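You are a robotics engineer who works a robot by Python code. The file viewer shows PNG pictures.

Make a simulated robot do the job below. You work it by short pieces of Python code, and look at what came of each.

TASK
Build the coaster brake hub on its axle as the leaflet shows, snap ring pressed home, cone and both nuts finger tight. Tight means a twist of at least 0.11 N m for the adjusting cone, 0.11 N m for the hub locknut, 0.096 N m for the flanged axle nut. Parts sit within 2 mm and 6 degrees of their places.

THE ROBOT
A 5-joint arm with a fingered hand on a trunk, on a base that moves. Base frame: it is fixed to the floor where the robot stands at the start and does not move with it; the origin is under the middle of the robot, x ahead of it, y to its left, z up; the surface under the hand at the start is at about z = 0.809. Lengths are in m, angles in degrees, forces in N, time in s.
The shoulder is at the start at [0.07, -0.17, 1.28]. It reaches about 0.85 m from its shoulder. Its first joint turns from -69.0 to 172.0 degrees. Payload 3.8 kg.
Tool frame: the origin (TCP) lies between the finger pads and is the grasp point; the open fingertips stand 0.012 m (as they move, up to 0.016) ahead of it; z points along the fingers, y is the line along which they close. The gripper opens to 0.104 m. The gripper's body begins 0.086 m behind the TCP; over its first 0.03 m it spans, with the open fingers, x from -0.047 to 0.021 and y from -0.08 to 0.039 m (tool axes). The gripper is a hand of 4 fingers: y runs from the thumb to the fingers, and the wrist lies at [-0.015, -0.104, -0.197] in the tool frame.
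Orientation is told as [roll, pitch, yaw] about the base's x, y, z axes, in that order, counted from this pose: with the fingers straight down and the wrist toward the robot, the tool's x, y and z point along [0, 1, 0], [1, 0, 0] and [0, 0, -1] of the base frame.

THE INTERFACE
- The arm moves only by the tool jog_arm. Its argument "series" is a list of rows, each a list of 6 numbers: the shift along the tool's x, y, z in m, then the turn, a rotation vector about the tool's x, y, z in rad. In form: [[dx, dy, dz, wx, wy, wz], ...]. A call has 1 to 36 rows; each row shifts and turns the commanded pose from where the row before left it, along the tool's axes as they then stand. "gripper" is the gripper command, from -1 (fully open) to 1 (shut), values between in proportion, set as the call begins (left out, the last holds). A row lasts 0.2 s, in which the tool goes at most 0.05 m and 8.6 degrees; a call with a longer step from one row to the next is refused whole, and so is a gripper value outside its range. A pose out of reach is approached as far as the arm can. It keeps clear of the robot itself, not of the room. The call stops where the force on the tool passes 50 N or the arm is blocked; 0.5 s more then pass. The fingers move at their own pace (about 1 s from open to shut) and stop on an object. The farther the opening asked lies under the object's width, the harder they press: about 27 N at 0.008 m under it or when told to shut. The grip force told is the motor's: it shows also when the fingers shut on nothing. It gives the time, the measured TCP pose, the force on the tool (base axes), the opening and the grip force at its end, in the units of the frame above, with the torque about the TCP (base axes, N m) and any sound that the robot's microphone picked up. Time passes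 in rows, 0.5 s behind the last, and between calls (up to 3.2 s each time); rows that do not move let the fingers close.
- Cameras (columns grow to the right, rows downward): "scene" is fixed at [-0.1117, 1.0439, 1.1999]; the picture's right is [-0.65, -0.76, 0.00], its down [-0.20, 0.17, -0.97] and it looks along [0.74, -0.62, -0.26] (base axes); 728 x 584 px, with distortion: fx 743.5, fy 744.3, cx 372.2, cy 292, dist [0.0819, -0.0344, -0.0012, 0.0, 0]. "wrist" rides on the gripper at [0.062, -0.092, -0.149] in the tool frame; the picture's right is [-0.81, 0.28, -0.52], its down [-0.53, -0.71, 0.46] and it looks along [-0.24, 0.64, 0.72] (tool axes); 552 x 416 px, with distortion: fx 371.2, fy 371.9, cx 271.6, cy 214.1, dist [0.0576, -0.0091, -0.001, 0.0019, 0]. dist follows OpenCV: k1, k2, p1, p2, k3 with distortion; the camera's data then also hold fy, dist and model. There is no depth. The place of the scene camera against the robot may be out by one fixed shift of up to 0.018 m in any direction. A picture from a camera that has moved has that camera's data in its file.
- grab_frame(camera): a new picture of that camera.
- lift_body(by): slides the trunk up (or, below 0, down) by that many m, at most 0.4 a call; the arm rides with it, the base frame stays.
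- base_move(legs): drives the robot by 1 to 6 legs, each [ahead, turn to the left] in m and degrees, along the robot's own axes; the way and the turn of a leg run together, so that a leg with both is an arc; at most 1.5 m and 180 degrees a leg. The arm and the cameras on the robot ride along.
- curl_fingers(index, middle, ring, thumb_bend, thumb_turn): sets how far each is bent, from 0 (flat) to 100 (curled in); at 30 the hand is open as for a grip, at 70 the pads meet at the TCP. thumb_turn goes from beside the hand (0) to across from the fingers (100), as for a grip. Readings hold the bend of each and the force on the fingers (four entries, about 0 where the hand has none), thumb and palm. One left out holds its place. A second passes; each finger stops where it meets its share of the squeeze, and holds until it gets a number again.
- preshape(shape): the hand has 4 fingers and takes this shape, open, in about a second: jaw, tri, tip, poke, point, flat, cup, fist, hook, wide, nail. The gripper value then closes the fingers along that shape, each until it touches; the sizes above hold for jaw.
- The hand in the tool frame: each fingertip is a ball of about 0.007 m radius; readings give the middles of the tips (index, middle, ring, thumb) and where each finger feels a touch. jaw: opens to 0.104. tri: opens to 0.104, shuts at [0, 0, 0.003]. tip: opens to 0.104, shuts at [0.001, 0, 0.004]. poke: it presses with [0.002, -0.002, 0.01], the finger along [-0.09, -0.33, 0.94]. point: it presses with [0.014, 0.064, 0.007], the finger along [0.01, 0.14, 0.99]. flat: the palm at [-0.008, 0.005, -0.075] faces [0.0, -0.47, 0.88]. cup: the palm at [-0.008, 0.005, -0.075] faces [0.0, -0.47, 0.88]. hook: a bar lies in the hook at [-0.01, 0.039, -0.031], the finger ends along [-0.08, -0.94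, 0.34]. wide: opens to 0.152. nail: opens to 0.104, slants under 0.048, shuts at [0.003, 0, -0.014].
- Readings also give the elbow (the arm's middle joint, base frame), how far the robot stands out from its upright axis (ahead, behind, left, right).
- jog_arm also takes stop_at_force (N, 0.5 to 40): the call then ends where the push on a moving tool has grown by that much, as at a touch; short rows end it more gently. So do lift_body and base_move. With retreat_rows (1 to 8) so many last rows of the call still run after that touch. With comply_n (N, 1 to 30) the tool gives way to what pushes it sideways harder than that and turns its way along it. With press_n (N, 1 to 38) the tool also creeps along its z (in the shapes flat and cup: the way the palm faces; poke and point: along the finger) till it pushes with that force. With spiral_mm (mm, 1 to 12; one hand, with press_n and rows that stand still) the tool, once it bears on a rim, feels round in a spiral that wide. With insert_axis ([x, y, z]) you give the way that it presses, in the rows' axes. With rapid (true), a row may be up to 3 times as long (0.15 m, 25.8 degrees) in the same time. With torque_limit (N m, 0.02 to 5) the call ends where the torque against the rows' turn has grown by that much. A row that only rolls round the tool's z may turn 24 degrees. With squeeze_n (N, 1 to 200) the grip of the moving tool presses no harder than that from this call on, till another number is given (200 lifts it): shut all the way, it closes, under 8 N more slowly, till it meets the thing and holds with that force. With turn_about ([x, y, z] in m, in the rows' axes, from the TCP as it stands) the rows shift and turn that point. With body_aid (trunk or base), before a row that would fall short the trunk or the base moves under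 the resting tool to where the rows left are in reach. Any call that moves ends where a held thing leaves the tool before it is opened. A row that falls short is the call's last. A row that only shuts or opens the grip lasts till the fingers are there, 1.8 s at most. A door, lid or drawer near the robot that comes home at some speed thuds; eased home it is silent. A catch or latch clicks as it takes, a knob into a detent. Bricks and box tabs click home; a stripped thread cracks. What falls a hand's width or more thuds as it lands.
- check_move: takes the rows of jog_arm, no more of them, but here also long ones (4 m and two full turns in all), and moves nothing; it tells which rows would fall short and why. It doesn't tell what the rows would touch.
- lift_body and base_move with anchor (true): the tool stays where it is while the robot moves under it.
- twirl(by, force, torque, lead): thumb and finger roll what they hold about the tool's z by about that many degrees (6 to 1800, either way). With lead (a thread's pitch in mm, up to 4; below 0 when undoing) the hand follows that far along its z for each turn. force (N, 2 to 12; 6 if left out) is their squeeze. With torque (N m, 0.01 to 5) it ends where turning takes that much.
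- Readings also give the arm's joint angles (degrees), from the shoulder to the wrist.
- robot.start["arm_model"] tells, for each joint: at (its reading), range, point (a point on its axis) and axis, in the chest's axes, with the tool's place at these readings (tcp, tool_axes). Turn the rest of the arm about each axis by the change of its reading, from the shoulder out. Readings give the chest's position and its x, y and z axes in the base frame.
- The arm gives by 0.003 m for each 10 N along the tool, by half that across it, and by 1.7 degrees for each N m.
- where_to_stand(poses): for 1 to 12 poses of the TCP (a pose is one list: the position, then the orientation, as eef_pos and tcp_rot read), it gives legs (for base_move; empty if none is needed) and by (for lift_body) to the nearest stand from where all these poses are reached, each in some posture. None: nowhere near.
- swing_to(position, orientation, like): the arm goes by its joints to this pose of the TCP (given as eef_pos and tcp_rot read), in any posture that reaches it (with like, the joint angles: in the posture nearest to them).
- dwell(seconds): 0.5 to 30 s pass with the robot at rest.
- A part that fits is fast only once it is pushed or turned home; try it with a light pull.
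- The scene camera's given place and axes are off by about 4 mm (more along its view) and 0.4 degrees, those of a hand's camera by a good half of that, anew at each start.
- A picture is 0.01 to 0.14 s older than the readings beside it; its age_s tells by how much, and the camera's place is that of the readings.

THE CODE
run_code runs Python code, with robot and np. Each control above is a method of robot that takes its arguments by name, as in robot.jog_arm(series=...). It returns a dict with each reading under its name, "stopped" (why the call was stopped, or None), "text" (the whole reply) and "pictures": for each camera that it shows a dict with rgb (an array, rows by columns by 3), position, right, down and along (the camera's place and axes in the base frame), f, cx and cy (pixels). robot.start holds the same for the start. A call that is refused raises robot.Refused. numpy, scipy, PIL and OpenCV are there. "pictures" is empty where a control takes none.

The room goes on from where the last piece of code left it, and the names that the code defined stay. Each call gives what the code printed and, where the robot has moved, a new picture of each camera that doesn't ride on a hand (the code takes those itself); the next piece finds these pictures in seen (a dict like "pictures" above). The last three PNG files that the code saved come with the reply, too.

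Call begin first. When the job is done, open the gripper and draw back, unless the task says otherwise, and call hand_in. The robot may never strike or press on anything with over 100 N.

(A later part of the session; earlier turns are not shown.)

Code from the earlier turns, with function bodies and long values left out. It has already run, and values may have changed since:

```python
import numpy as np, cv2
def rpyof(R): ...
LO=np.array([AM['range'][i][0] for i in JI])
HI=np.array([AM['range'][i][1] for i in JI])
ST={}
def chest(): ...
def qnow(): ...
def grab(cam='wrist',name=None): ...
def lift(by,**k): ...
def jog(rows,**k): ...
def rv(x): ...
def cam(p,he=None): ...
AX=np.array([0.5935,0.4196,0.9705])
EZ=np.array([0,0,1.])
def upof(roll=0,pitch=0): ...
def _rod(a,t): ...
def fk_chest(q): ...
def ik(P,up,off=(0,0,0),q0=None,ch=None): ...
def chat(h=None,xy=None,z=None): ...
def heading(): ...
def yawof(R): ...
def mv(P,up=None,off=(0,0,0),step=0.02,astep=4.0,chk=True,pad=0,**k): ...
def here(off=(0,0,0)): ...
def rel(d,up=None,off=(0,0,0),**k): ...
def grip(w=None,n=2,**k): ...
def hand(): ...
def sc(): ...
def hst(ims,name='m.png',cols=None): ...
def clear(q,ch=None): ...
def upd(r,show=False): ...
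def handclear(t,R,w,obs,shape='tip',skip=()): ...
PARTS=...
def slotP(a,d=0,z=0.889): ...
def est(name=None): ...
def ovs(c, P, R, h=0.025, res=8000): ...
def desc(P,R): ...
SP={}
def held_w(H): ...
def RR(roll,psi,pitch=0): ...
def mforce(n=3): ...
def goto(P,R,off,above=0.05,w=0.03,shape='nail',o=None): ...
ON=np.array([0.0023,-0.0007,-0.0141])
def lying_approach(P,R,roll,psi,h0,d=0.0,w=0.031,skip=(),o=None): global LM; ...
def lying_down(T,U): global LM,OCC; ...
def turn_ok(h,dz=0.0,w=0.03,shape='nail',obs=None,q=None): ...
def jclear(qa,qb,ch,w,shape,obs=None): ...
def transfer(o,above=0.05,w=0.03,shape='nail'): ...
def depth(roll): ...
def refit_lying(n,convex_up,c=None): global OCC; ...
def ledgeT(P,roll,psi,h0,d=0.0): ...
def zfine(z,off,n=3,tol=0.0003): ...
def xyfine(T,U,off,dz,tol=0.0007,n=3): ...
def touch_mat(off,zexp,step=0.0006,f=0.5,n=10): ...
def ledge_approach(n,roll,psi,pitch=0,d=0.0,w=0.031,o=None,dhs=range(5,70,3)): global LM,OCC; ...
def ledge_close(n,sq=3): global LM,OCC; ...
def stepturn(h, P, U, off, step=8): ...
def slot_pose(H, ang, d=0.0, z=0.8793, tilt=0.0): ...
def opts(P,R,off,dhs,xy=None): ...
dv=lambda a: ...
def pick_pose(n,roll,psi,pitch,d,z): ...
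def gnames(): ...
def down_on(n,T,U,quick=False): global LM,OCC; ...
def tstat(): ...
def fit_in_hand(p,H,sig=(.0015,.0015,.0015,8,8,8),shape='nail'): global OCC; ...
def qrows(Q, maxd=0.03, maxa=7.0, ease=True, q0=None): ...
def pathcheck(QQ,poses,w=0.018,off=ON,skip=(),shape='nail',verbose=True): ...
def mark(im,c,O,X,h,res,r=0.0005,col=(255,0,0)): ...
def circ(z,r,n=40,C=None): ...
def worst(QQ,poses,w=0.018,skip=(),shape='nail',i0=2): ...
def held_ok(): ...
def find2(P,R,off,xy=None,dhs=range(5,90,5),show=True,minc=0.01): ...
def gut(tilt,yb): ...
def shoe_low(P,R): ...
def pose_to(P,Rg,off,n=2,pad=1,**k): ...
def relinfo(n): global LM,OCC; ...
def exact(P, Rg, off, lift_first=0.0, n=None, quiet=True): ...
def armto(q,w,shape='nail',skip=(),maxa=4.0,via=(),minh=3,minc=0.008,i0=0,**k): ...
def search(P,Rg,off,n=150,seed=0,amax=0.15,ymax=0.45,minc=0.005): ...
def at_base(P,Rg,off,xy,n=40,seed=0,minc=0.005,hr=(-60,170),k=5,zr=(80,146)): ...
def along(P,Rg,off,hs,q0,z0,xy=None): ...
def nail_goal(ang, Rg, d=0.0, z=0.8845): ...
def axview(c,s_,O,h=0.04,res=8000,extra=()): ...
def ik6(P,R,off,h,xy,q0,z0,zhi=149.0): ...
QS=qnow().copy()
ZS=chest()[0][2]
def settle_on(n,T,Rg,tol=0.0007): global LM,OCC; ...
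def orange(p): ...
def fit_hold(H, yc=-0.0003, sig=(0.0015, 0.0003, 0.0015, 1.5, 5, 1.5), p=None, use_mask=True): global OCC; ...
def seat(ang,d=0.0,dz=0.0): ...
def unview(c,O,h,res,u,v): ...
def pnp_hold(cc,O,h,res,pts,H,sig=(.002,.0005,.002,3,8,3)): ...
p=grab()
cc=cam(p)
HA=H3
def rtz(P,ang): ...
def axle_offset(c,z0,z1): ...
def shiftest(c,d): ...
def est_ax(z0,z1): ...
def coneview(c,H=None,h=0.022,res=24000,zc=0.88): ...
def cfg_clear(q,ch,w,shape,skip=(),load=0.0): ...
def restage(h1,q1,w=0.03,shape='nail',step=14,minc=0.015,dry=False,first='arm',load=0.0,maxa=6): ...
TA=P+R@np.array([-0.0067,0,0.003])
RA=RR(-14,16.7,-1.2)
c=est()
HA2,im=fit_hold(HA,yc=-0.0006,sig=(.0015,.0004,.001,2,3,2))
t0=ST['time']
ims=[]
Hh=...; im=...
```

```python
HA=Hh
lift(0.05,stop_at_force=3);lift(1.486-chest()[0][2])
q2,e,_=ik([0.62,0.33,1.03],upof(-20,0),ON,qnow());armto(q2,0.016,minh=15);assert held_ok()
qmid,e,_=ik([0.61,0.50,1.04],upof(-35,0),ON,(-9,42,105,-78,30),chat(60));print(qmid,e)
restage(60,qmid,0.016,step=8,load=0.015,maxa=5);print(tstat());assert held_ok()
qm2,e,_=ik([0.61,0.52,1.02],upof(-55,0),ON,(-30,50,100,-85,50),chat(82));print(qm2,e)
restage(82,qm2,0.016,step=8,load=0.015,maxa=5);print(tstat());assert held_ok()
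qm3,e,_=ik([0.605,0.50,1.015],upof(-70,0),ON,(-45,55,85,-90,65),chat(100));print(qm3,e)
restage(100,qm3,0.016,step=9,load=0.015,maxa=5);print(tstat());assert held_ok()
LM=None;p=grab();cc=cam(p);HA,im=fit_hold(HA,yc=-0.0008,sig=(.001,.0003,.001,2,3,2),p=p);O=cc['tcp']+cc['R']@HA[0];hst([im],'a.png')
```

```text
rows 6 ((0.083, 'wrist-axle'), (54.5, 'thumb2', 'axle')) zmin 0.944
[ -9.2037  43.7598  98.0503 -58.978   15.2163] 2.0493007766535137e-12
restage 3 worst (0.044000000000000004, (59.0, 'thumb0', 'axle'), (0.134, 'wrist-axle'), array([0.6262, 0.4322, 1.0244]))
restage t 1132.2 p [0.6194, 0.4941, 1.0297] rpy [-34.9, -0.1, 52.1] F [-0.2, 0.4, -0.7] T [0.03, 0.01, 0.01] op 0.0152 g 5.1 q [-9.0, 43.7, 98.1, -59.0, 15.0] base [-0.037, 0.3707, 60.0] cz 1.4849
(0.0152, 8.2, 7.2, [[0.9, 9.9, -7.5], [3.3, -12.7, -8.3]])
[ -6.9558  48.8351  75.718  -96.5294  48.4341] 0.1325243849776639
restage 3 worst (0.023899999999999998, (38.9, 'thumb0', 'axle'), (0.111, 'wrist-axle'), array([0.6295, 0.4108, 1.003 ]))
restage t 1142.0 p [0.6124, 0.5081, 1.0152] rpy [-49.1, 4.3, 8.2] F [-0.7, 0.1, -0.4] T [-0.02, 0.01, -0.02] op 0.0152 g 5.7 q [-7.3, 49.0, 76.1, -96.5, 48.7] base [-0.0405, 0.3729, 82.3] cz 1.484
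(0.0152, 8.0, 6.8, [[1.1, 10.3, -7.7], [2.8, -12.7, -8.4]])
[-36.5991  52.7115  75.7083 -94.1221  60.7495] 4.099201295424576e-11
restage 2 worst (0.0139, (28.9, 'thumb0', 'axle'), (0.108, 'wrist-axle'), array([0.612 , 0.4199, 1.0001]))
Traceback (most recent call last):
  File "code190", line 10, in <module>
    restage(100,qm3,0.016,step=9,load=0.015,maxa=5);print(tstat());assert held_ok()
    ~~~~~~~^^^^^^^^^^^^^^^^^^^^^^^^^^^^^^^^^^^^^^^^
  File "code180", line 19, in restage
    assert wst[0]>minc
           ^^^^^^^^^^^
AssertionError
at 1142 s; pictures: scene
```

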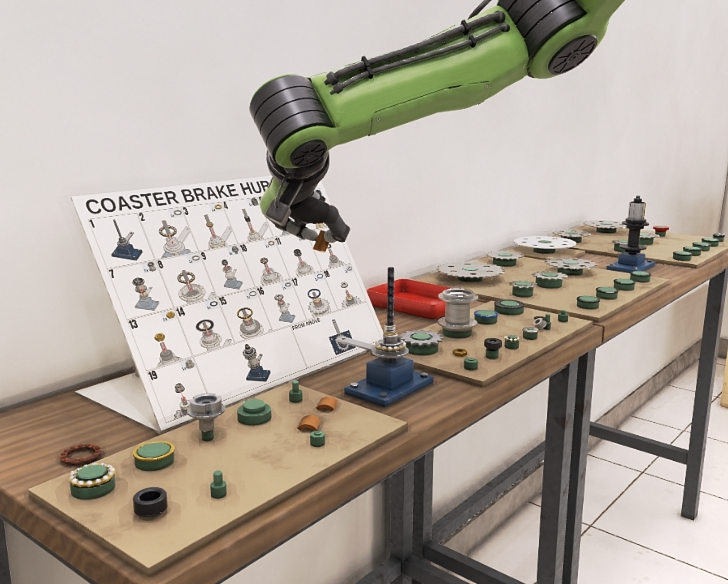

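```python
restage(100,qm3,0.016,step=9,load=0.015,maxa=5,first='base');print(tstat());assert held_ok()
LM=None;p=grab();cc=cam(p);HA,im=fit_hold(HA,yc=-0.0008,sig=(.001,.0003,.001,2,3,2),p=p);print(rpyof(slot_pose(HA,279.8)[1]))
Rs=RR(-81,9.8,0);Ps=seat(279.8,0.0016);qs,zs,e=ik6(Ps,Rs,HA[0],heading(),chest()[0][:2],QS,ZS);print(qs,zs,e)
armto(qs,0.016,minh=15,maxa=4);print(tstat());p=grab();cc=cam(p);O=cc['tcp']+cc['R']@HA[0]
hst([ovs(cc,O,cc['R']@HA[1],0.022,16000),ovs(cc,O,None,0.022,16000)],'a.png')
```

```text
restage 2 worst (0.06079999999999999, (75.8, 'thumb1', 'axle'), (0.143, 'cam-table'), array([0.6111, 0.4873, 1.0123]))
restage t 1147.9 p [0.6084, 0.4885, 1.0119] rpy [-69.8, -0.3, 22.7] F [-0.7, -0.2, 0.0] T [0.02, 0.02, -0.02] op 0.0152 g 4.9 q [-36.7, 52.7, 75.8, -94.3, 61.2] base [-0.0403, 0.3759, 100.2] cz 1.4852
(0.0152, 8.0, 6.3, [[0.8, 10.3, -8.1], [2.9, -13.4, -8.2]])
hold [ 6.1 -0.6 -6.2] X [-0.195 -0.033  0.98 ] Z [-0.977 -0.077 -0.197]
[-78.5834   4.4294  11.6756]
[-34.5942  47.3038  64.3164 -99.8059  57.8687] 1.3594910153222266 5.694745909050899e-13
rows 7 ((0.096, 'wrist-axle'), (34.5, 'thumb0', 'axle')) zmin 1.012
(0.0152, 8.0, 6.5, [[1.1, 10.7, -8.3], [2.8, -12.8, -8.5]])
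at 1150 s; pictures: scene, a.png
```

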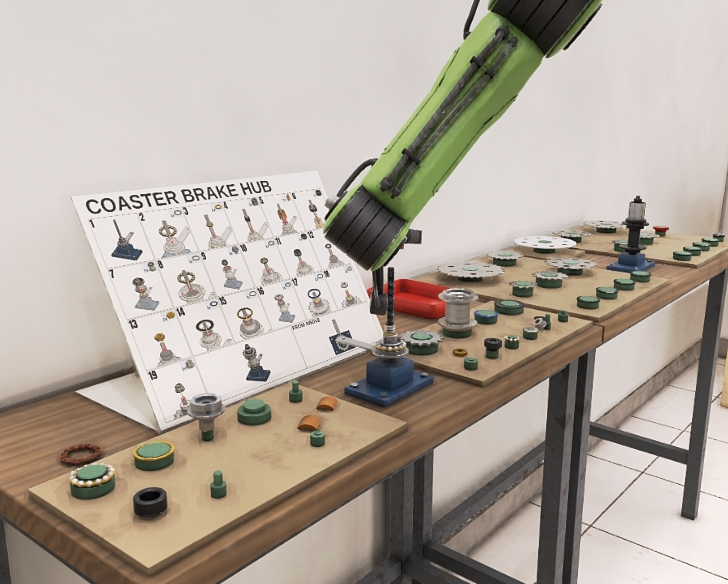

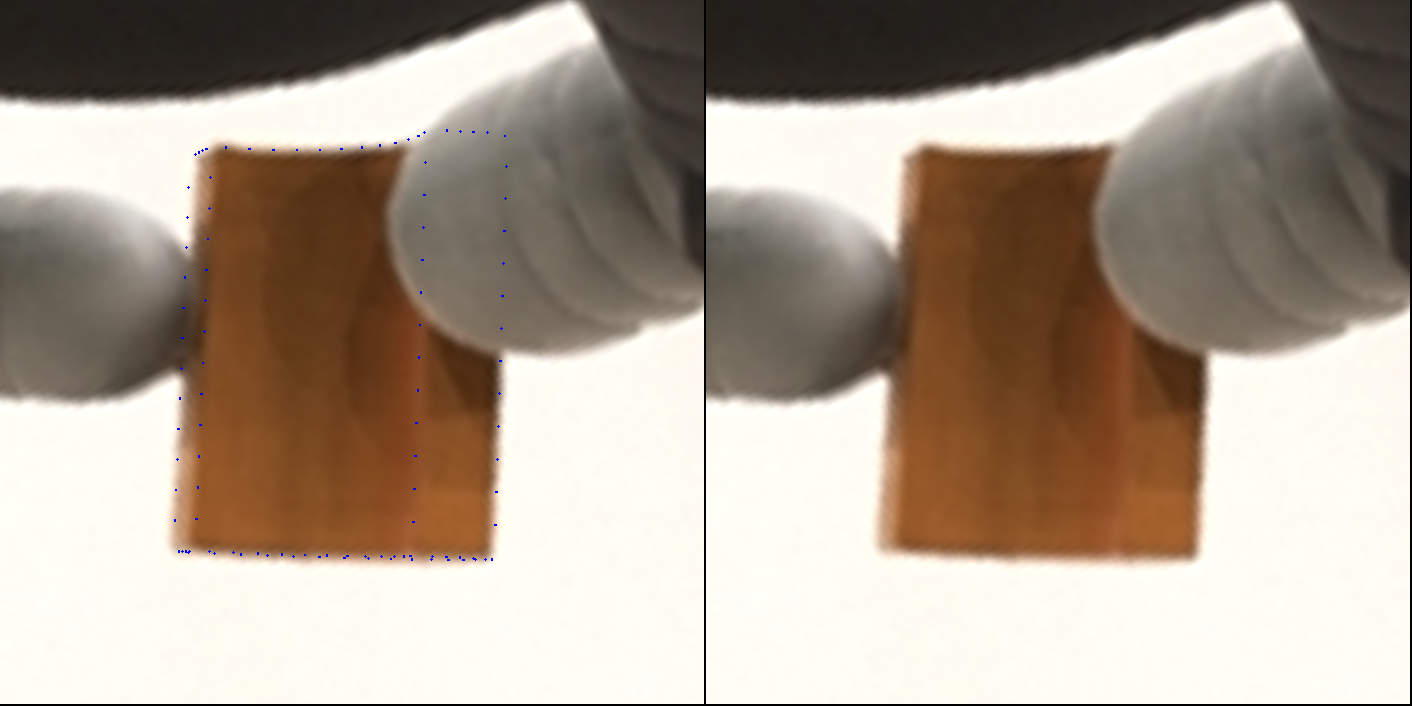

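```python
Rs=slot_pose(HA,279.8)[1];Rs=rv(np.radians(0.5)*np.cross(dv(279.8),EZ))@Rs;Us=Rs.T@EZ;print(rpyof(Rs))
Ps=seat(279.8,0.0016);c=est();dz=here(HA[0])[2]-Ps[2]
q,z,e=ik6(Ps,Rs,HA[0],heading(),chest()[0][:2],qnow(),1.36);print(q,z,e)
dz=min(dz,1.484-z);exact(Ps+[0,0,dz],Rs,HA[0],quiet=False)
c=est();print(c['n'],rtz(here(HA[0]),279.8),rpyof(c['R']).round(1))
lift(0.978-here(HA[0])[2],stop_at_force=2)
def centre_ax(ang,off,U,d,z0,z1,n=3,**k):
    for i in range(n+1):
        c=est_ax(z0,z1);e=rtz(here(off),ang);print(e)
        if (abs(e[0]-d)<0.6 and abs(e[1])<0.6) or i==n:break
        mv(here(off)+(dv(ang)*(d-e[0])-dv(ang+90)*e[1])*0.7e-3,U,off,pad=1,chk=False)
    return e
e=centre_ax(279.8,HA[0],Us,1.5,0.925,0.95)
r=lift(0.95-here(HA[0])[2],stop_at_force=2);print(ST['finger forces'])
e=centre_ax(279.8,HA[0],Us,1.5,0.90,0.925,n=2)
r=lift(-(e[2]-9.5)*1e-3,stop_at_force=1.5);c=est();print(rtz(here(HA[0]),279.8),tstat(),ST['finger forces'],ST['ft_force'],desc(*held_w(HA)))
hst([coneview(c,HA,res=20000)],'a.png')
```

```text
[-79.0846   4.4456  11.6368]
[-33.5743  46.003   62.1415 -94.1675  55.3316] 1.3815916502071943 3.2514269109792217e-10
dz -0.0003 [-33.6  46.   62.1 -94.2  55.3]
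0 [  1.2  -0.  101.7] [-78.8   4.2  11.5]
axle off -0.2 w 8.5 n 9
[ 2.4 -1.1 98.8]
axle off -0.3 w 8.5 n 39
[ 1.8 -0.3 98.5]
[8.0, 0.0, 0.0, 0.1, 6.7, 0.0]
axle off -0.35 w 8.4 n 18
[ 1.9 -0.2 69.7]
[ 0.5 -0.5  7.9] (0.0152, 8.1, 7.1, [[0.9, 10.6, -7.7], [2.0, -13.0, -7.9]]) [8.1, 0.0, 0.0, 0.0, 7.1, 0.0] [-0.4, -0.4, 0.6] P [0.5949 0.4084 0.8892] convex az/el -81.0 0.7 chord 9.0 -0.0 axis 96.0 89.3
at 1160 s; pictures: scene, a.png
```

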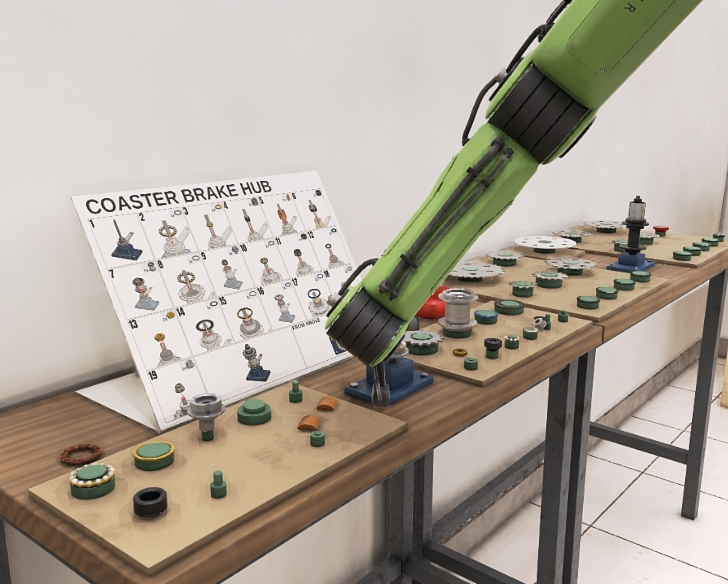

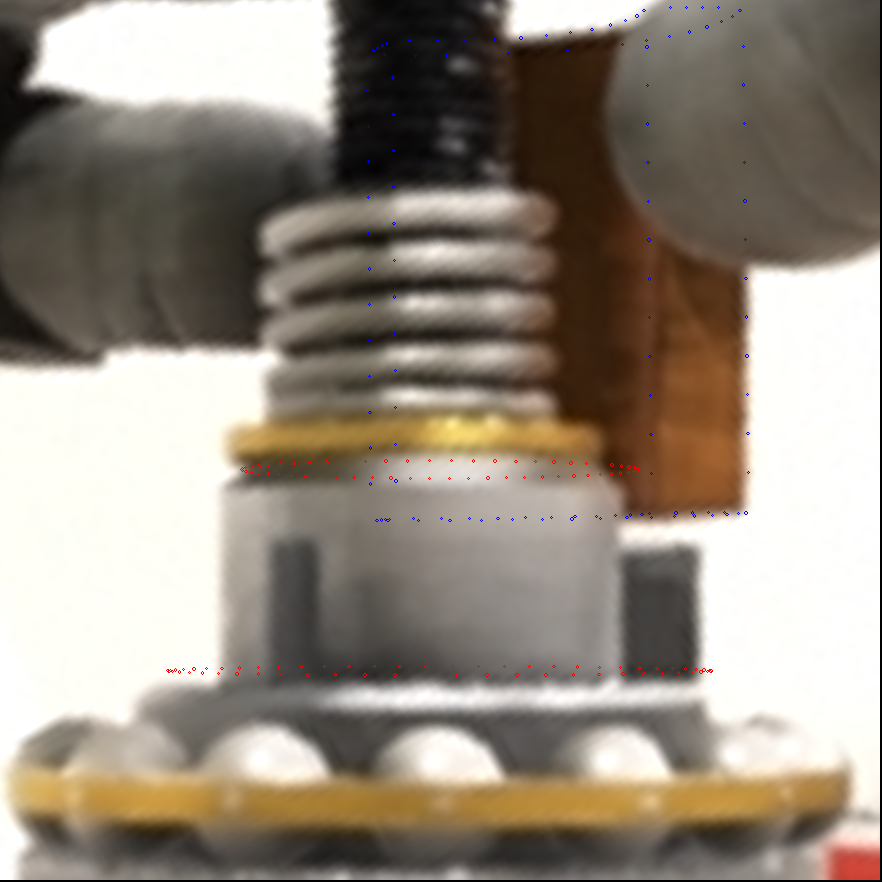

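```python
rel(dv(45)*0.0006,Us,HA[0],pad=1,chk=False);f0=mforce(3);print(f0);Bm=np.c_[dv(279.8),dv(9.8),EZ]
for k in range(4):
    lift(-0.0019);f=mforce(2)-f0;print(k,(f@Bm).round(1),tstat())
    if abs(f[2])>1.2: break
c=est();ims=[coneview(c,HA,res=18000)]
for k in range(5):
    est();rel(dv(95)*0.0006,Us,HA[0],chk=False);f=mforce(3)-f0;print(k,(f@Bm).round(1),tstat())
    if f@dv(279.8)>0.6: break
c=est();ims.append(coneview(c,HA,res=18000));hst(ims,'a.png')
```

```text
[-0.02  0.19 -0.15]
0 [ 0.3  0.3 -0.2] (0.0152, 8.1, 7.1, [[0.5, 9.9, -7.8], [3.3, -13.3, -7.6]])
1 [ 0.1 -0.1 -0.3] (0.0152, 8.2, 7.4, [[0.4, 10.9, -7.7], [2.7, -13.0, -8.3]])
2 [ 0.6  0.1 -0.4] (0.0152, 8.4, 7.5, [[0.8, 10.1, -7.6], [2.7, -13.3, -7.6]])
3 [0.1 0.1 0. ] (0.0152, 8.4, 7.5, [[1.2, 9.8, -7.7], [2.3, -13.3, -8.1]])
0 [-0.  -0.2 -0.2] (0.0152, 8.4, 7.5, [[0.7, 10.2, -7.6], [2.6, -14.1, -7.4]])
1 [ 0.8  0.4 -0.2] (0.0152, 8.3, 7.7, [[2.0, 9.7, -7.4], [3.3, -13.1, -8.0]])
at 1168 s; pictures: scene, a.png
```

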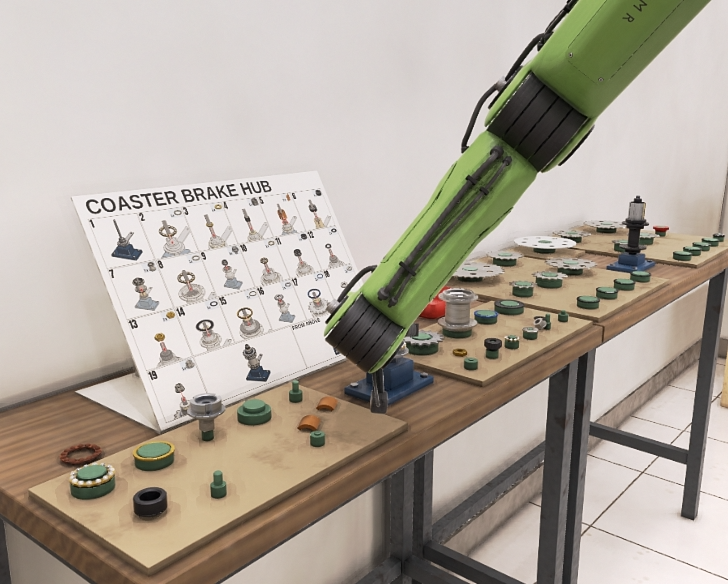

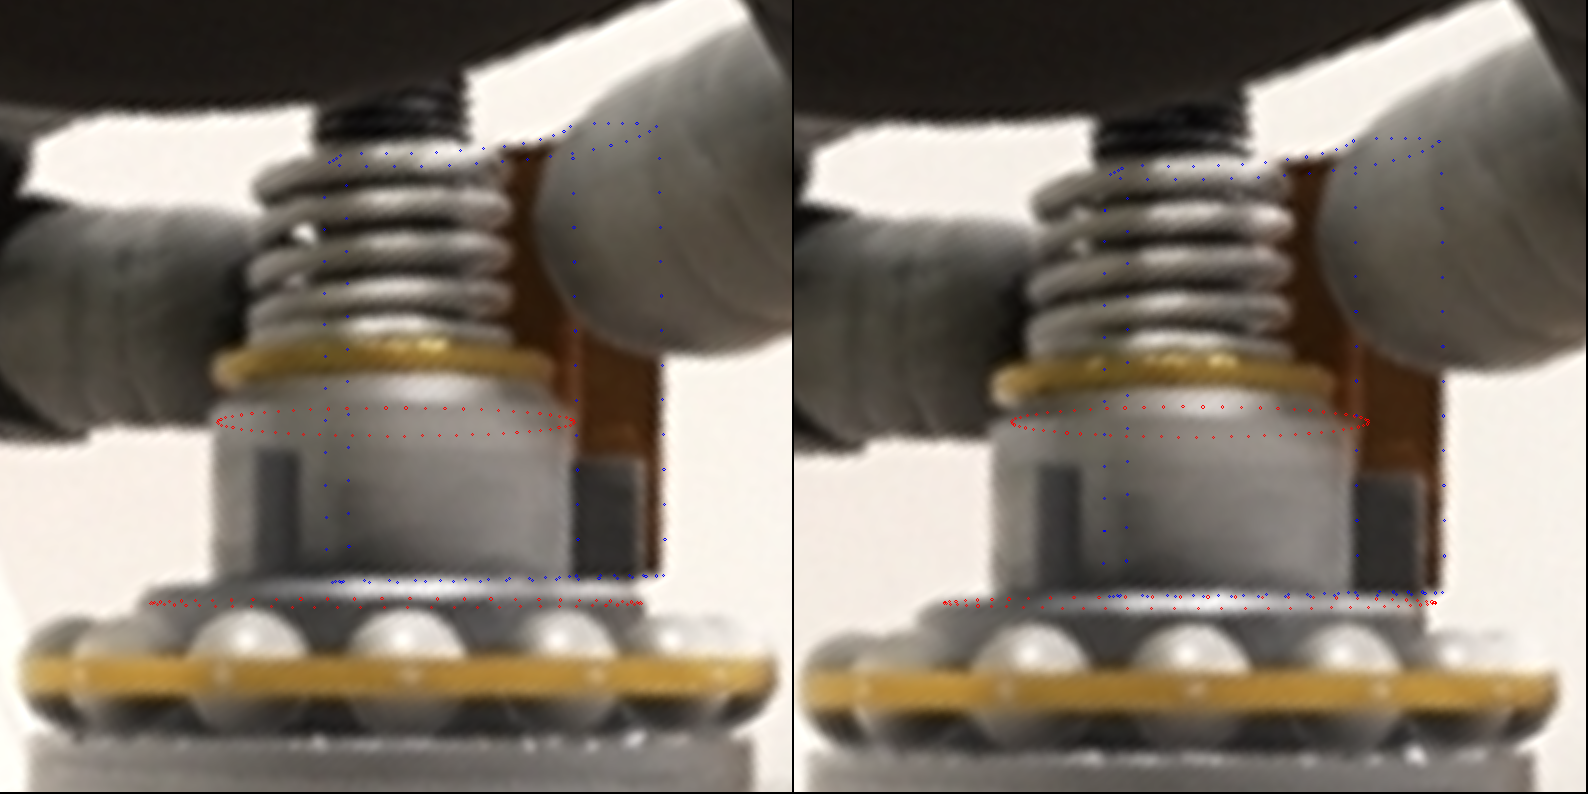

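```python
f=mforce(6)-f0;print((f@Bm).round(2))
if f@dv(279.8)<0.5:
    est();rel(dv(99.8)*0.0005,Us,HA[0],chk=False);f=mforce(6)-f0;print((f@Bm).round(2))
lift(-0.0006);f=mforce(5)-f0;print((f@Bm).round(2))
for sq in (3,2,1):
    jog([[0]*6]*5,squeeze_n=sq);print('squeeze',sq,tstat(),ST['finger forces'],((np.array(ST['mean force'])-f0)@Bm).round(2))
c=est();hst([coneview(c,HA,res=22000)],'a.png')
```

```text
[ 0.86  0.38 -0.32]
[ 0.86  0.18 -0.3 ]
squeeze 3 (0.0151, 6.3, 4.7, [[3.5, 9.7, -7.8], [4.4, -12.8, -7.2]]) [6.3, 0.0, 0.1, 0.1, 4.7, 0.0] [ 0.75  0.59 -0.05]
squeeze 2 (0.0153, 5.6, 4.7, [[1.5, 10.1, -8.1], [3.0, -13.6, -7.6]]) [5.6, 0.0, 0.1, 0.0, 4.7, 0.0] [ 0.91  0.49 -0.15]
squeeze 1 (0.0168, 2.3, 2.5, [[3.2, 9.8, -8.4], [3.2, -13.5, -7.9]]) [2.3, 0.1, 0.0, 0.0, 2.5, 0.0] [ 0.8   0.39 -0.27]
at 1175 s; pictures: scene, a.png
```

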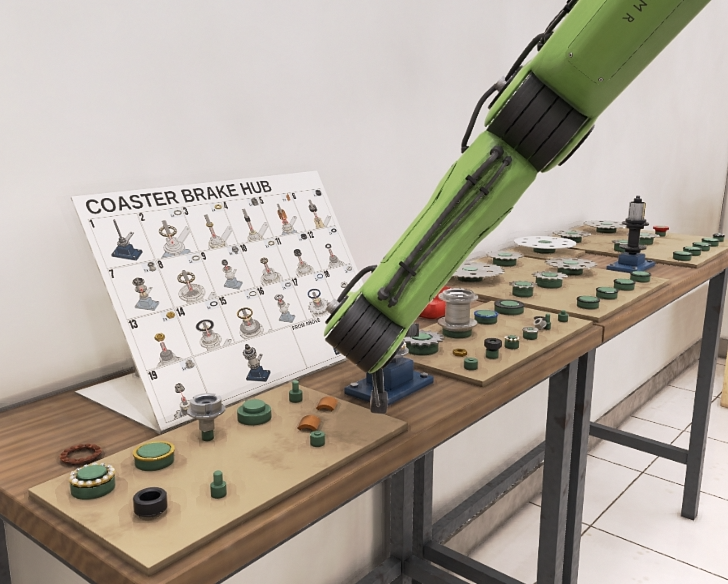

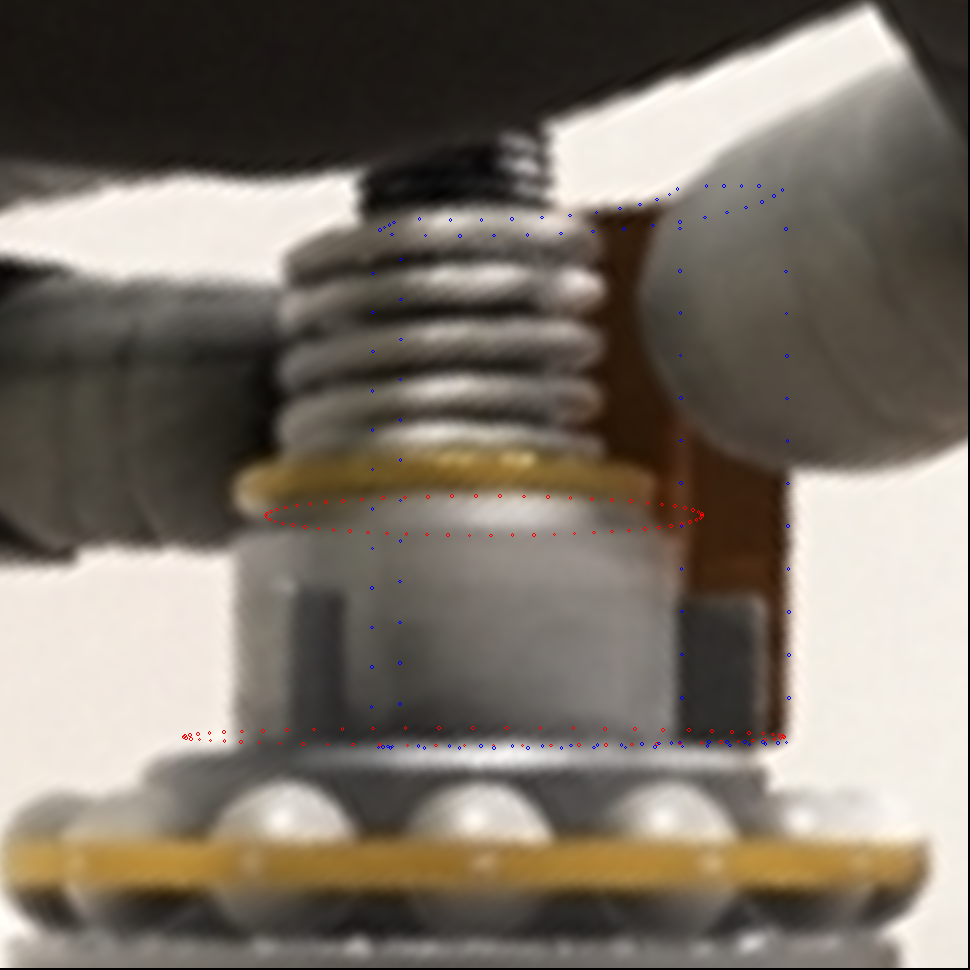

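```python
lift(-0.0005)
for i in range(3):
    jog([[0]*6]*5,squeeze_n=1);print(tstat(),ST['finger forces'],((np.array(ST['mean force'])-f0)@Bm).round(2))
    if max(ST['finger forces'])<1.2:break
c=est();ims=[coneview(c,None,res=18000)]
w0=ST['opening'];grip(w0+0.0036,n=3);hand()
c=est();ims.append(coneview(c,None,res=18000));hst(ims,'a.png')
```

```text
(0.0168, 2.9, 2.4, [[1.8, 10.2, -7.8], [2.9, -12.5, -9.1]]) [2.9, 0.0, 0.0, 0.0, 2.4, 0.0] [0.28 0.49 1.39]
(0.0169, 2.9, 2.3, [[1.9, 10.0, -7.8], [2.6, -13.7, -7.6]]) [2.9, 0.1, 0.1, 0.0, 2.3, 0.0] [-0.03  0.49  1.83]
(0.0169, 2.9, 2.3, [[1.6, 10.2, -7.4], [3.2, -12.6, -7.7]]) [2.9, 0.1, 0.0, 0.0, 2.3, 0.0] [0.38 0.44 1.66]
op 0.0203 g 0.1 ff [0.0, 0.9, 0.1, 0.0, 0.1, 0.1] bend [72.0, 94.0, 96.0, 50.0, 100.0] tips [[3.7, 18.1, -13.2], [-7.8, -4.2, -48.1], [-25.1, -6.6, -56.3], [2.2, -18.9, -15.2]] {'touch': [None, [-0.0112, -0.0009, -0.0246], None, None]}
at 1179 s; pictures: scene, a.png
```

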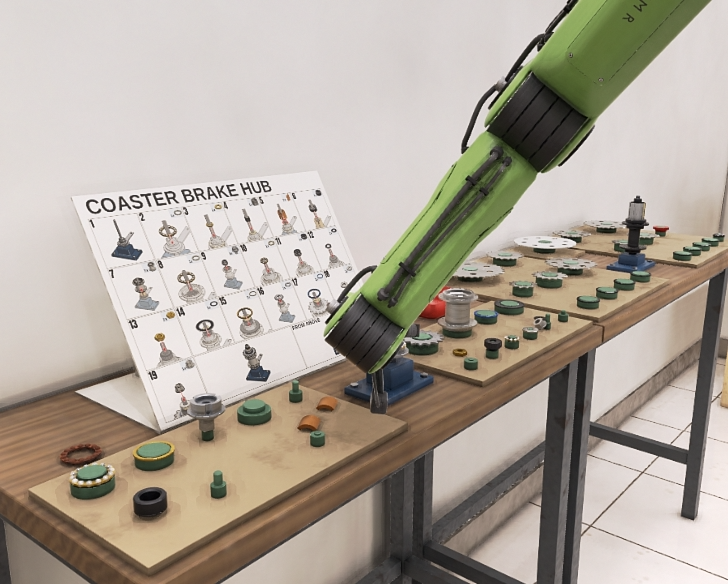

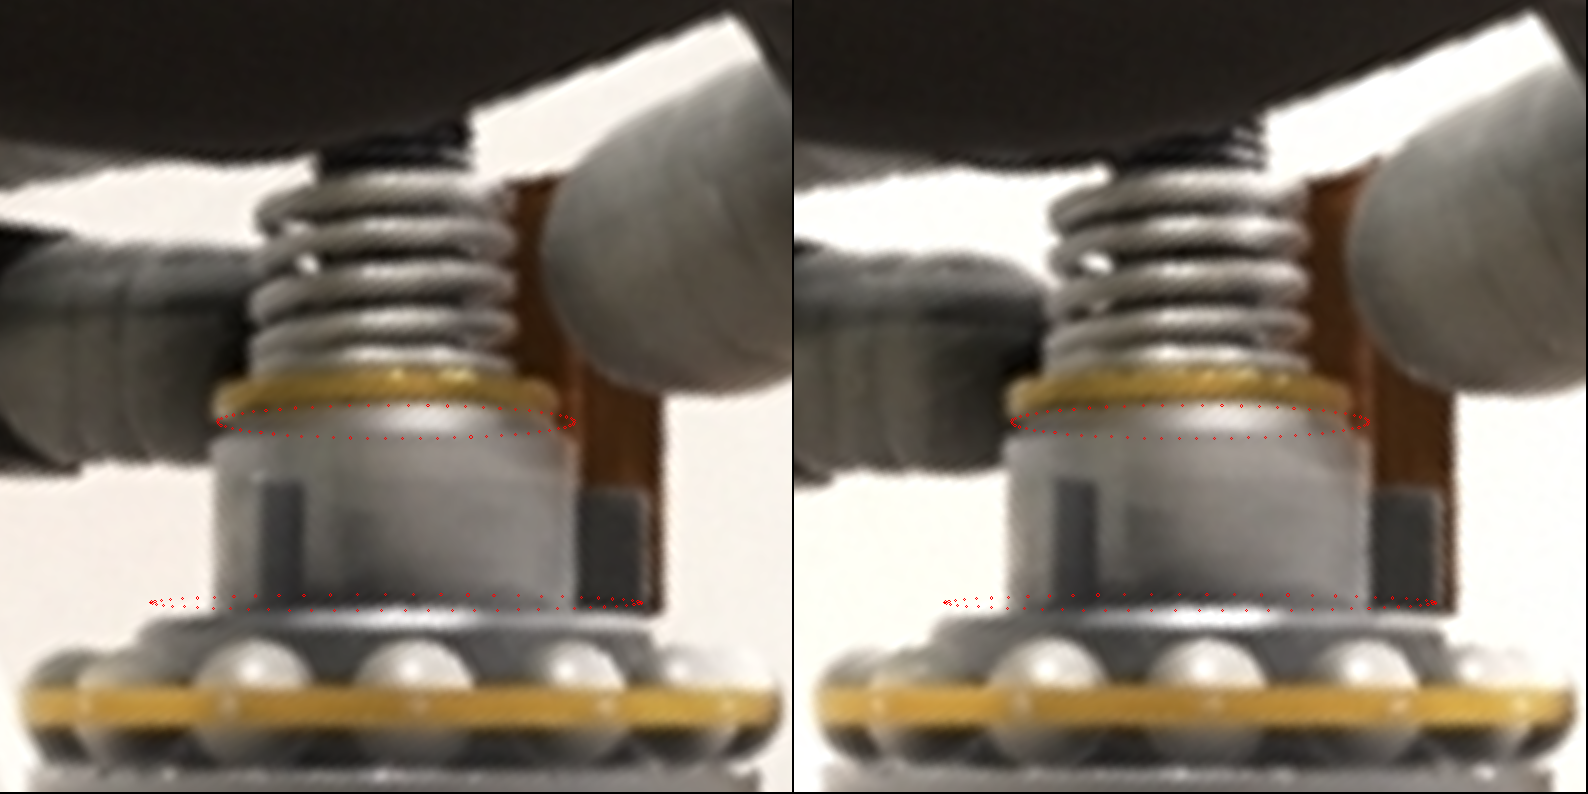

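```python
grip(0.0245,n=2);grip(0.030,n=2,squeeze_n=20);upd(robot.curl_fingers(middle=99,ring=99));hand()
r=lift(0.03,stop_at_force=2);c=est();print(ST['finger forces']);ims=[coneview(c,None,res=16000)]
if not r['stopped']:
    r=lift(0.04,stop_at_force=2);c=est();ims.append(coneview(c,None,res=16000))
    if not r['stopped']: r=lift(1.486-chest()[0][2],stop_at_force=2)
s_=sc();ims+=[coneview(s_,None,res=16000)];hst(ims,'a.png',2);print(here(ON))
```

```text
op 0.0297 g 0.0 ff [0.0, 0.0, 0.0, 0.1, 0.1, 0.1] bend [70.0, 97.0, 99.0, 50.0, 100.0] tips [[2.4, 22.4, -13.0], [-9.6, -4.6, -53.1], [-25.0, -11.0, -61.2], [2.5, -22.5, -14.8]] {}
[0.0, 0.0, 0.0, 0.0, 0.0, 0.1]
[0.5938 0.4159 0.9913]
at 1190 s; pictures: scene, a.png
```

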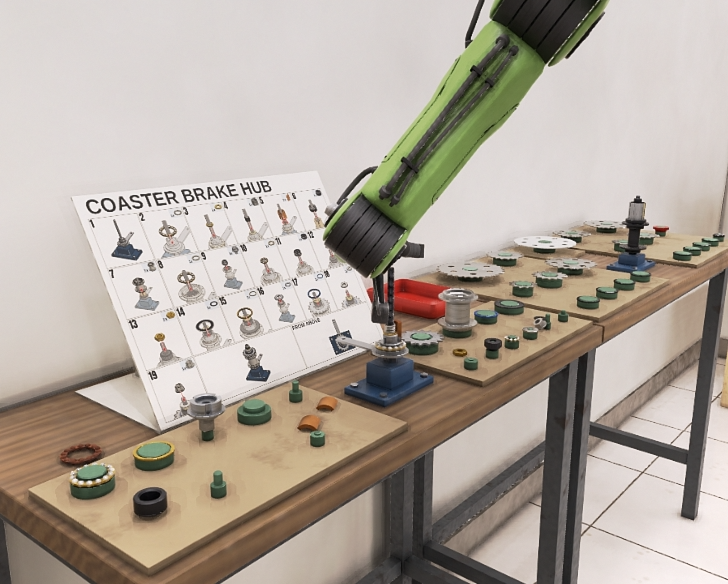

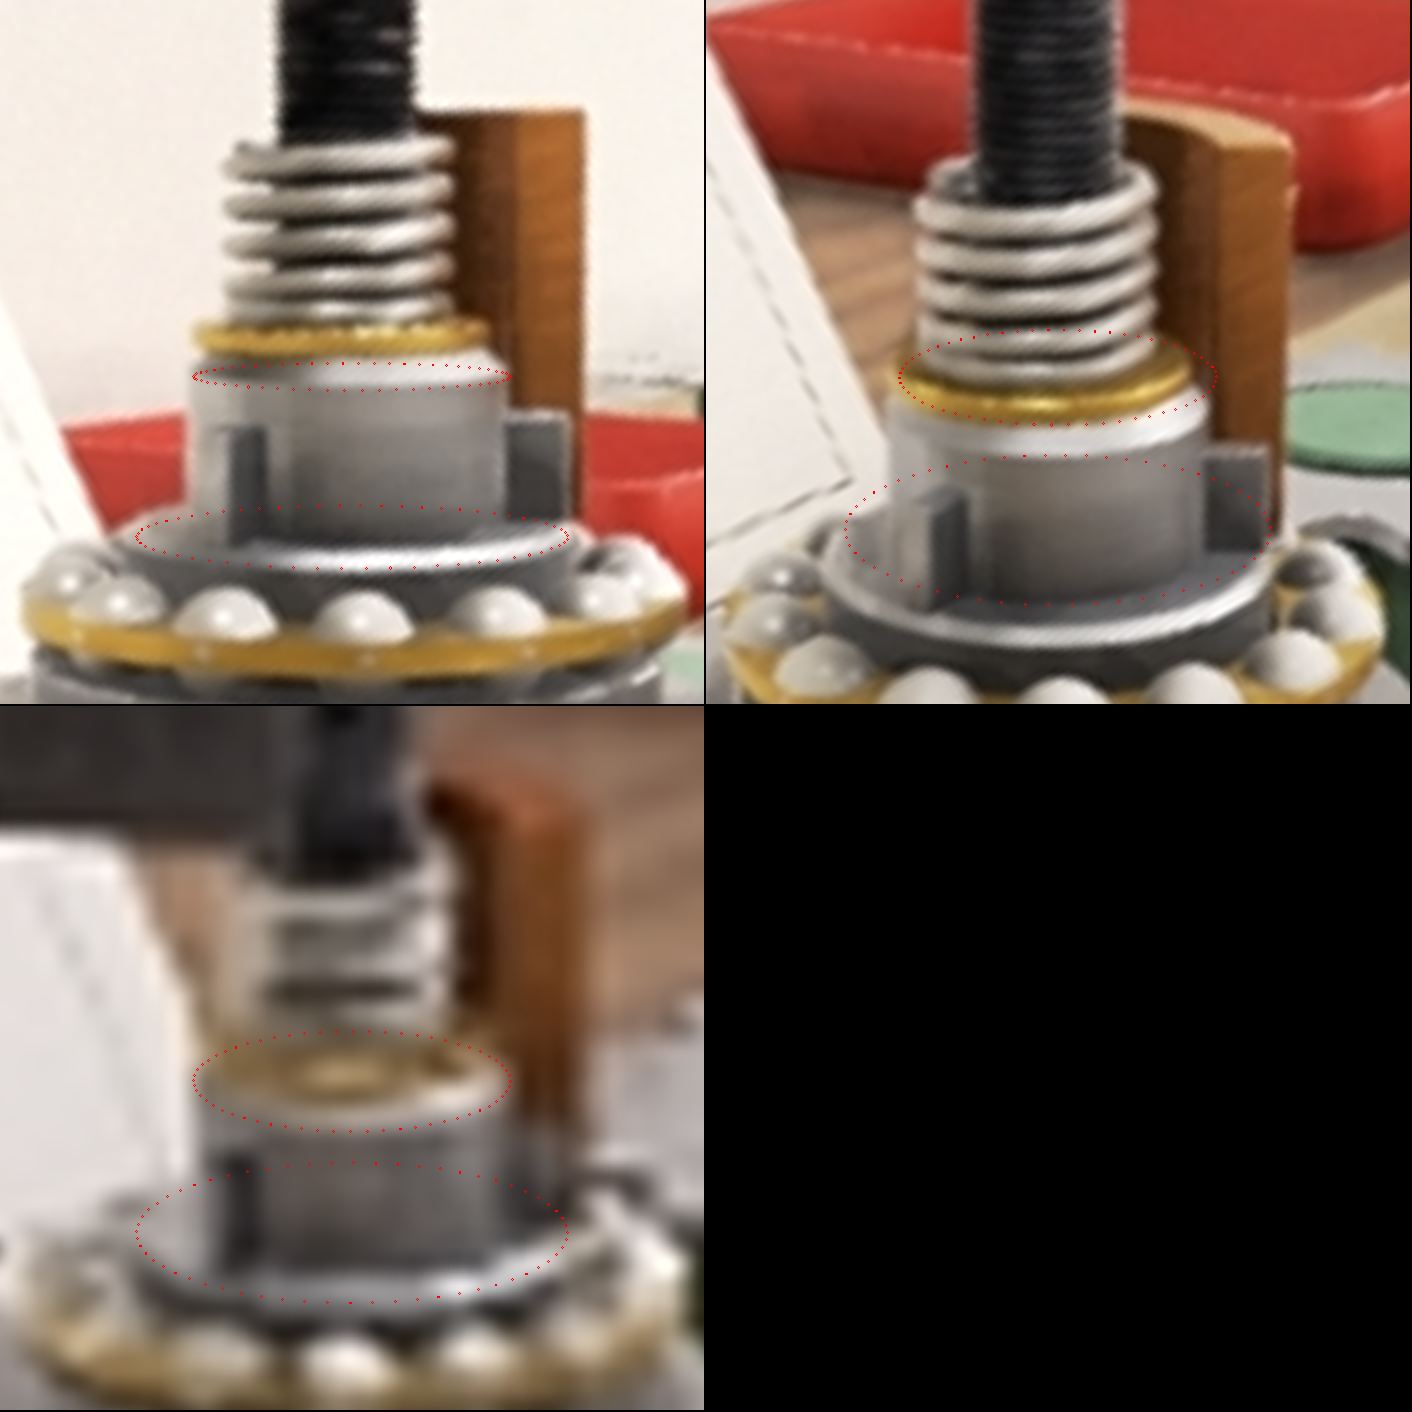

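```python
PARTS['shoes']=(AX[0],AX[1],0.015,0.894)
armto(qm3,0.03,minh=8,maxa=5)
def best_stand(P,Rg,off,x0,ymax=0.45,amax=0.15,zmax=1.44):
    from scipy.optimize import minimize
    P=np.array(P);off=np.array(off)
    def cons(x):
        A=_rod(EZ,np.radians(x[8]));p,Q=fk_chest(x[:5]);E=(A@Q)@Rg.T;e=np.array([E[2,1]-E[1,2],E[0,2]-E[2,0],E[1,0]-E[0,1]])*0.5
        return np.r_[(np.r_[x[6:8],x[5]]/100+A@(p+Q@off)-P)*100,e*57]
    ineq=lambda x:np.r_[x[:5]-LO-x[9],HI-x[:5]-x[9],x[1]+5,ymax*100-x[7],amax*100-(x[6]*0.9854+x[7]*0.1702),zmax*100-x[5],x[5]-85]
    s=minimize(lambda x:-x[9],np.r_[x0,3],constraints=[dict(type='eq',fun=cons),dict(type='ineq',fun=ineq)],method='SLSQP',options=dict(maxiter=100))
    x=s.x;ch=chat(x[8],x[6:8]/100,x[5]/100);print(s.success,'margin',round(x[9],1),'xy',(x[6:8]/100).round(3),'h',round(x[8],1),'z',round(x[5]/100,3),x[:5].round(),clear(x[:5],ch));return x
for roll in (-70,-75,-80):
    for pitch in (0,4):
        print(roll,pitch,end=' ');x=best_stand(slotP(39.8,0.004,0.886),RR(roll,-50.2,pitch),ON,[15,38,19,-109,64,140.7,6.8,44.1,79])
for roll in (-75,-80):
    print(159.8,roll);at_base(slotP(159.8,0.004,0.886),RR(roll,69.8),ON,(-0.04,0.375),hr=(0,70),minc=-0.01,k=3)
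    at_base(slotP(159.8,0.004,0.886),RR(roll,69.8),ON,(-0.15,0.3),hr=(0,90),minc=-0.01,k=3)
```

```text
rows 6 ((0.093, 'wrist-axle'), (19.8, 'thumb0', 'axle')) zmin 0.992
-70 0 True margin 11.0 xy [0.074 0.45 ] h 79.2 z 1.418 [  17.   38.   13. -104.   65.] (0.014, 'cam-table')
-70 4 True margin 11.7 xy [0.074 0.45 ] h 77.3 z 1.422 [  18.   37.   14. -103.   62.] (0.02, 'cam-table')
-75 0 True margin 8.7 xy [0.074 0.45 ] h 81.4 z 1.398 [  16.   39.   11. -106.   61.] (0.001, 'cam-table')
-75 4 True margin 9.5 xy [0.074 0.45 ] h 79.6 z 1.403 [  18.   39.   11. -106.   58.] (0.008, 'cam-table')
-80 0 True margin 6.6 xy [0.074 0.45 ] h 83.7 z 1.379 [  15.   41.    9. -108.   57.] (-0.011, 'cam-table')
-80 4 True margin 7.4 xy [0.074 0.45 ] h 82.0 z 1.384 [  17.   40.    9. -108.   54.] (-0.005, 'cam-table')
159.8 -75
    6.2 h 32.6 z 0.83 [55.0, 16.0, 130.0, -109.0, -72.0] (0.031, 'upper-table')
    5.7 h 39.1 z 0.987 [18.0, 36.0, 138.0, -85.0, -46.0] (0.05, 'cam-table')
    4.9 h 41.3 z 0.997 [13.0, 44.0, 139.0, -83.0, -37.0] (0.05, 'cam-table')
    31.2 h 41.7 z 0.882 [48.0, 26.0, 110.0, -84.0, -63.0] (0.05, 'cam-table')
    30.1 h 47.2 z 0.985 [27.0, 40.0, 114.0, -72.0, -45.0] (0.05, 'cam-table')
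    29.2 h 50.0 z 1.004 [20.0, 48.0, 115.0, -70.0, -36.0] (0.05, 'cam-table')
159.8 -80
    9.5 h 34.4 z 0.825 [53.0, 19.0, 133.0, -106.0, -72.0] (0.031, 'upper-table')
    6.7 h 34.6 z 0.8 [58.0, 19.0, 131.0, -108.0, -74.0] (0.019, 'upper-table')
    4.3 h 39.3 z 0.942 [24.0, 36.0, 140.0, -88.0, -51.0] (0.045, 'cam-table')
    29.7 h 46.0 z 0.908 [38.0, 37.0, 114.0, -78.0, -56.0] (0.045, 'cam-table')
    29.4 h 43.8 z 0.828 [54.0, 29.0, 110.0, -86.0, -67.0] (0.045, 'cam-table')
    28.0 h 49.0 z 0.944 [28.0, 45.0, 116.0, -74.0, -45.0] (0.045, 'cam-table')
at 1192 s; pictures: scene
```

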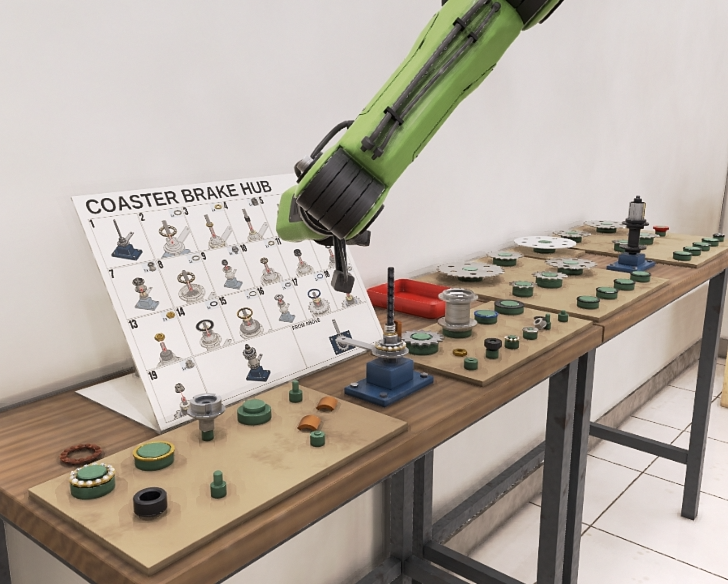

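```python
P,R=SP['C'];print(desc(P,R));TC=np.r_[P[:2],0.8173]
for roll in (0,6):
    Rg=RR(roll,42.8,0);print(roll,handclear(TC-Rg@ON,Rg,0.031,PARTS,'nail',skip=('C',)));oc=at_base(TC,Rg,ON,chest()[0][:2],hr=(30,125),k=8)
Td=np.array([0.545,0.635,0.8185]);print('down');od=along(Td,RR(0,122),ON,range(92,112,4),(-58,79,61,43,59),1.28)
```

```text
P [0.5521 0.5833 0.8148] convex az/el 82.8 89.6 chord 42.8 -0.3 axis 132.8 -0.3
0 [(1.3, 'index1', 'peg2'), (5.0, 'index0', 'peg2'), (6.4, 'index2', 'peg2')]
    9.3 h 79.9 z 1.282 [-57.0, 84.0, 98.0, -29.0, 115.0] (0.053, 'wrist-table')
6 [(0.6, 'index1', 'peg2'), (4.8, 'index0', 'peg2'), (6.2, 'index2', 'peg2')]
    11.5 h 75.9 z 1.263 [-54.0, 87.0, 98.0, -23.0, 117.0] (0.051, 'wrist-table')
down
  h 92 z 1.263 [-59.  83.  63.  45.  58.] sens 5.7 (0.054, 'wrist-table')
  h 96 z 1.276 [-59.  78.  59.  47.  56.] sens 5.2 (0.054, 'wrist-table')
  h 100 z 1.288 [-59.  73.  54.  49.  55.] sens 4.8 (0.054, 'wrist-table')
  h 104 z 1.298 [-59.  69.  49.  52.  54.] sens 4.4 (0.054, 'wrist-table')
  h 108 z 1.305 [-58.  64.  44.  56.  53.] sens 4.1 (0.054, 'wrist-table')
at 1192 s; pictures: none, as the robot has not moved
```

```python
PARTS['pegs']=(0.633,0.543,0.0035,0.836);PARTS['pegs_b']=(0.633,0.543,0.0075,0.824);PARTS['peg2']=(0.6117,0.6212,0.015,0.829);PARTS['peg2_b']=(0.6117,0.6212,0.021,0.823)
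P,R=SP['B'];TB=np.r_[P[:2],0.8173]+dv(-48.3)*0.002
for roll in (0,3,6):
    Rg=RR(roll,41.7,0);print(roll,handclear(TB-Rg@ON,Rg,0.031,PARTS,'nail',skip=('B',)));oc=along(TB,Rg,ON,range(70,110,5),(-55,85,95,-25,115),1.27)
```

```text
0 [(1.0, 'ring2', 'pegs'), (2.0, 'ring1', 'pegs'), (3.7, 'ring2', 'pegs_b')]
  h 70 z 1.252 [-58.  95.  98. -24. 118.] sens None (0.027, 'fore-axle')
  h 75 z 1.281 [-56.  84.  93. -23. 111.] sens -13.2 (0.027, 'fore-axle')
  h 80 z 1.317 [-52.  73.  87. -20. 103.] sens -8.2 (0.027, 'fore-axle')
  h 85 z 1.36 [-47.  61.  77. -15.  95.] sens -9.2 (0.027, 'fore-axle')
  h 90 z 1.414 [-39.  51.  61.  -7.  87.] sens 7.9 (0.027, 'fore-axle')
  h 95 z 1.461 [-29.  43.  39.   5.  80.] sens 3.8 (0.027, 'fore-axle')
  h 100 z 1.476 [-22.  40.  19.  18.  78.] sens 5.4 (0.027, 'fore-axle')
3 [(1.0, 'ring2', 'pegs'), (2.3, 'ring1', 'pegs'), (2.5, 'ring2', 'pegs_b')]
  h 70 z 1.253 [-56.  92.  96. -21. 117.] sens None (0.018, 'fore-axle')
  h 75 z 1.285 [-54.  81.  91. -19. 110.] sens -14.2 (0.018, 'fore-axle')
  h 80 z 1.321 [-51.  71.  84. -15. 103.] sens -11.9 (0.018, 'fore-axle')
  h 85 z 1.364 [-46.  60.  74. -10.  96.] sens 18.1 (0.018, 'fore-axle')
  h 90 z 1.411 [-39.  51.  60.  -3.  89.] sens 6.2 (0.018, 'fore-axle')
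  h 95 z 1.451 [-32.  44.  41.   8.  84.] sens 3.8 (0.018, 'fore-axle')
  h 100 z 1.468 [-25.  40.  21.  20.  82.] sens 4.8 (0.018, 'fore-axle')
  h 105 z 1.46 [-20.  39.   4.  31.  83.] sens 7.8 (0.018, 'fore-axle')
6 [(1.2, 'ring2', 'pegs'), (1.5, 'ring2', 'pegs_b'), (2.5, 'ring1', 'pegs_b')]
  h 70 z 1.254 [-54.  90.  95. -17. 116.] sens None (0.01, 'fore-axle')
  h 75 z 1.288 [-52.  79.  89. -15. 109.] sens -17.8 (0.01, 'fore-axle')
  h 80 z 1.325 [-50.  69.  82. -11. 103.] sens 23.7 (0.01, 'fore-axle')
  h 85 z 1.366 [-45.  60.  72.  -6.  97.] sens 10.8 (0.01, 'fore-axle')
  h 90 z 1.408 [-40.  51.  58.   2.  91.] sens 5.1 (0.01, 'fore-axle')
  h 95 z 1.444 [-33.  45.  41.  12.  87.] sens 3.7 (0.01, 'fore-axle')
  h 100 z 1.46 [-27.  41.  22.  23.  85.] sens 4.4 (0.01, 'fore-axle')
  h 105 z 1.453 [-22.  40.   5.  34.  86.] sens 6.9 (0.01, 'fore-axle')
at 1192 s; pictures: none, as the robot has not moved
```

```python
TB=np.r_[P[:2],0.8175];RB=RR(2,41.7,0);print(handclear(TB-RB@ON,RB,0.031,PARTS,'nail',skip=('B',)))
qp,zp,e=ik6(TB,RB,ON,88,chest()[0][:2],(-42,54,66,-6,92),1.39);print(qp,zp,e)
qh,e,Rr=ik(TB+[0,0.03,0.16],upof(-10,0),ON,qp,chat(88));print(qh,e,yawof(Rr))
grip(0.031,squeeze_n=20);restage(88,qh,0.031,step=12,dry=True)
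```

```text
[(0.6, 'ring2', 'pegs'), (1.7, 'ring1', 'pegs'), (2.8, 'ring2', 'pegs_b')]
[-42.4576  54.6759  67.2756  -7.9169  91.1377] 1.391793261398691 4.68163519797279e-15
[-50.9156  68.0957  65.8554  21.4133  54.9861] 3.6483328427339646e-11 96.86863214807296
restage 2 worst (0.07540000000000001, (75.4, 'index1', 'leaflet'), (0.122, 'wrist-axle'), array([0.6642, 0.547 , 0.9528]))
at 1192 s; pictures: scene
```

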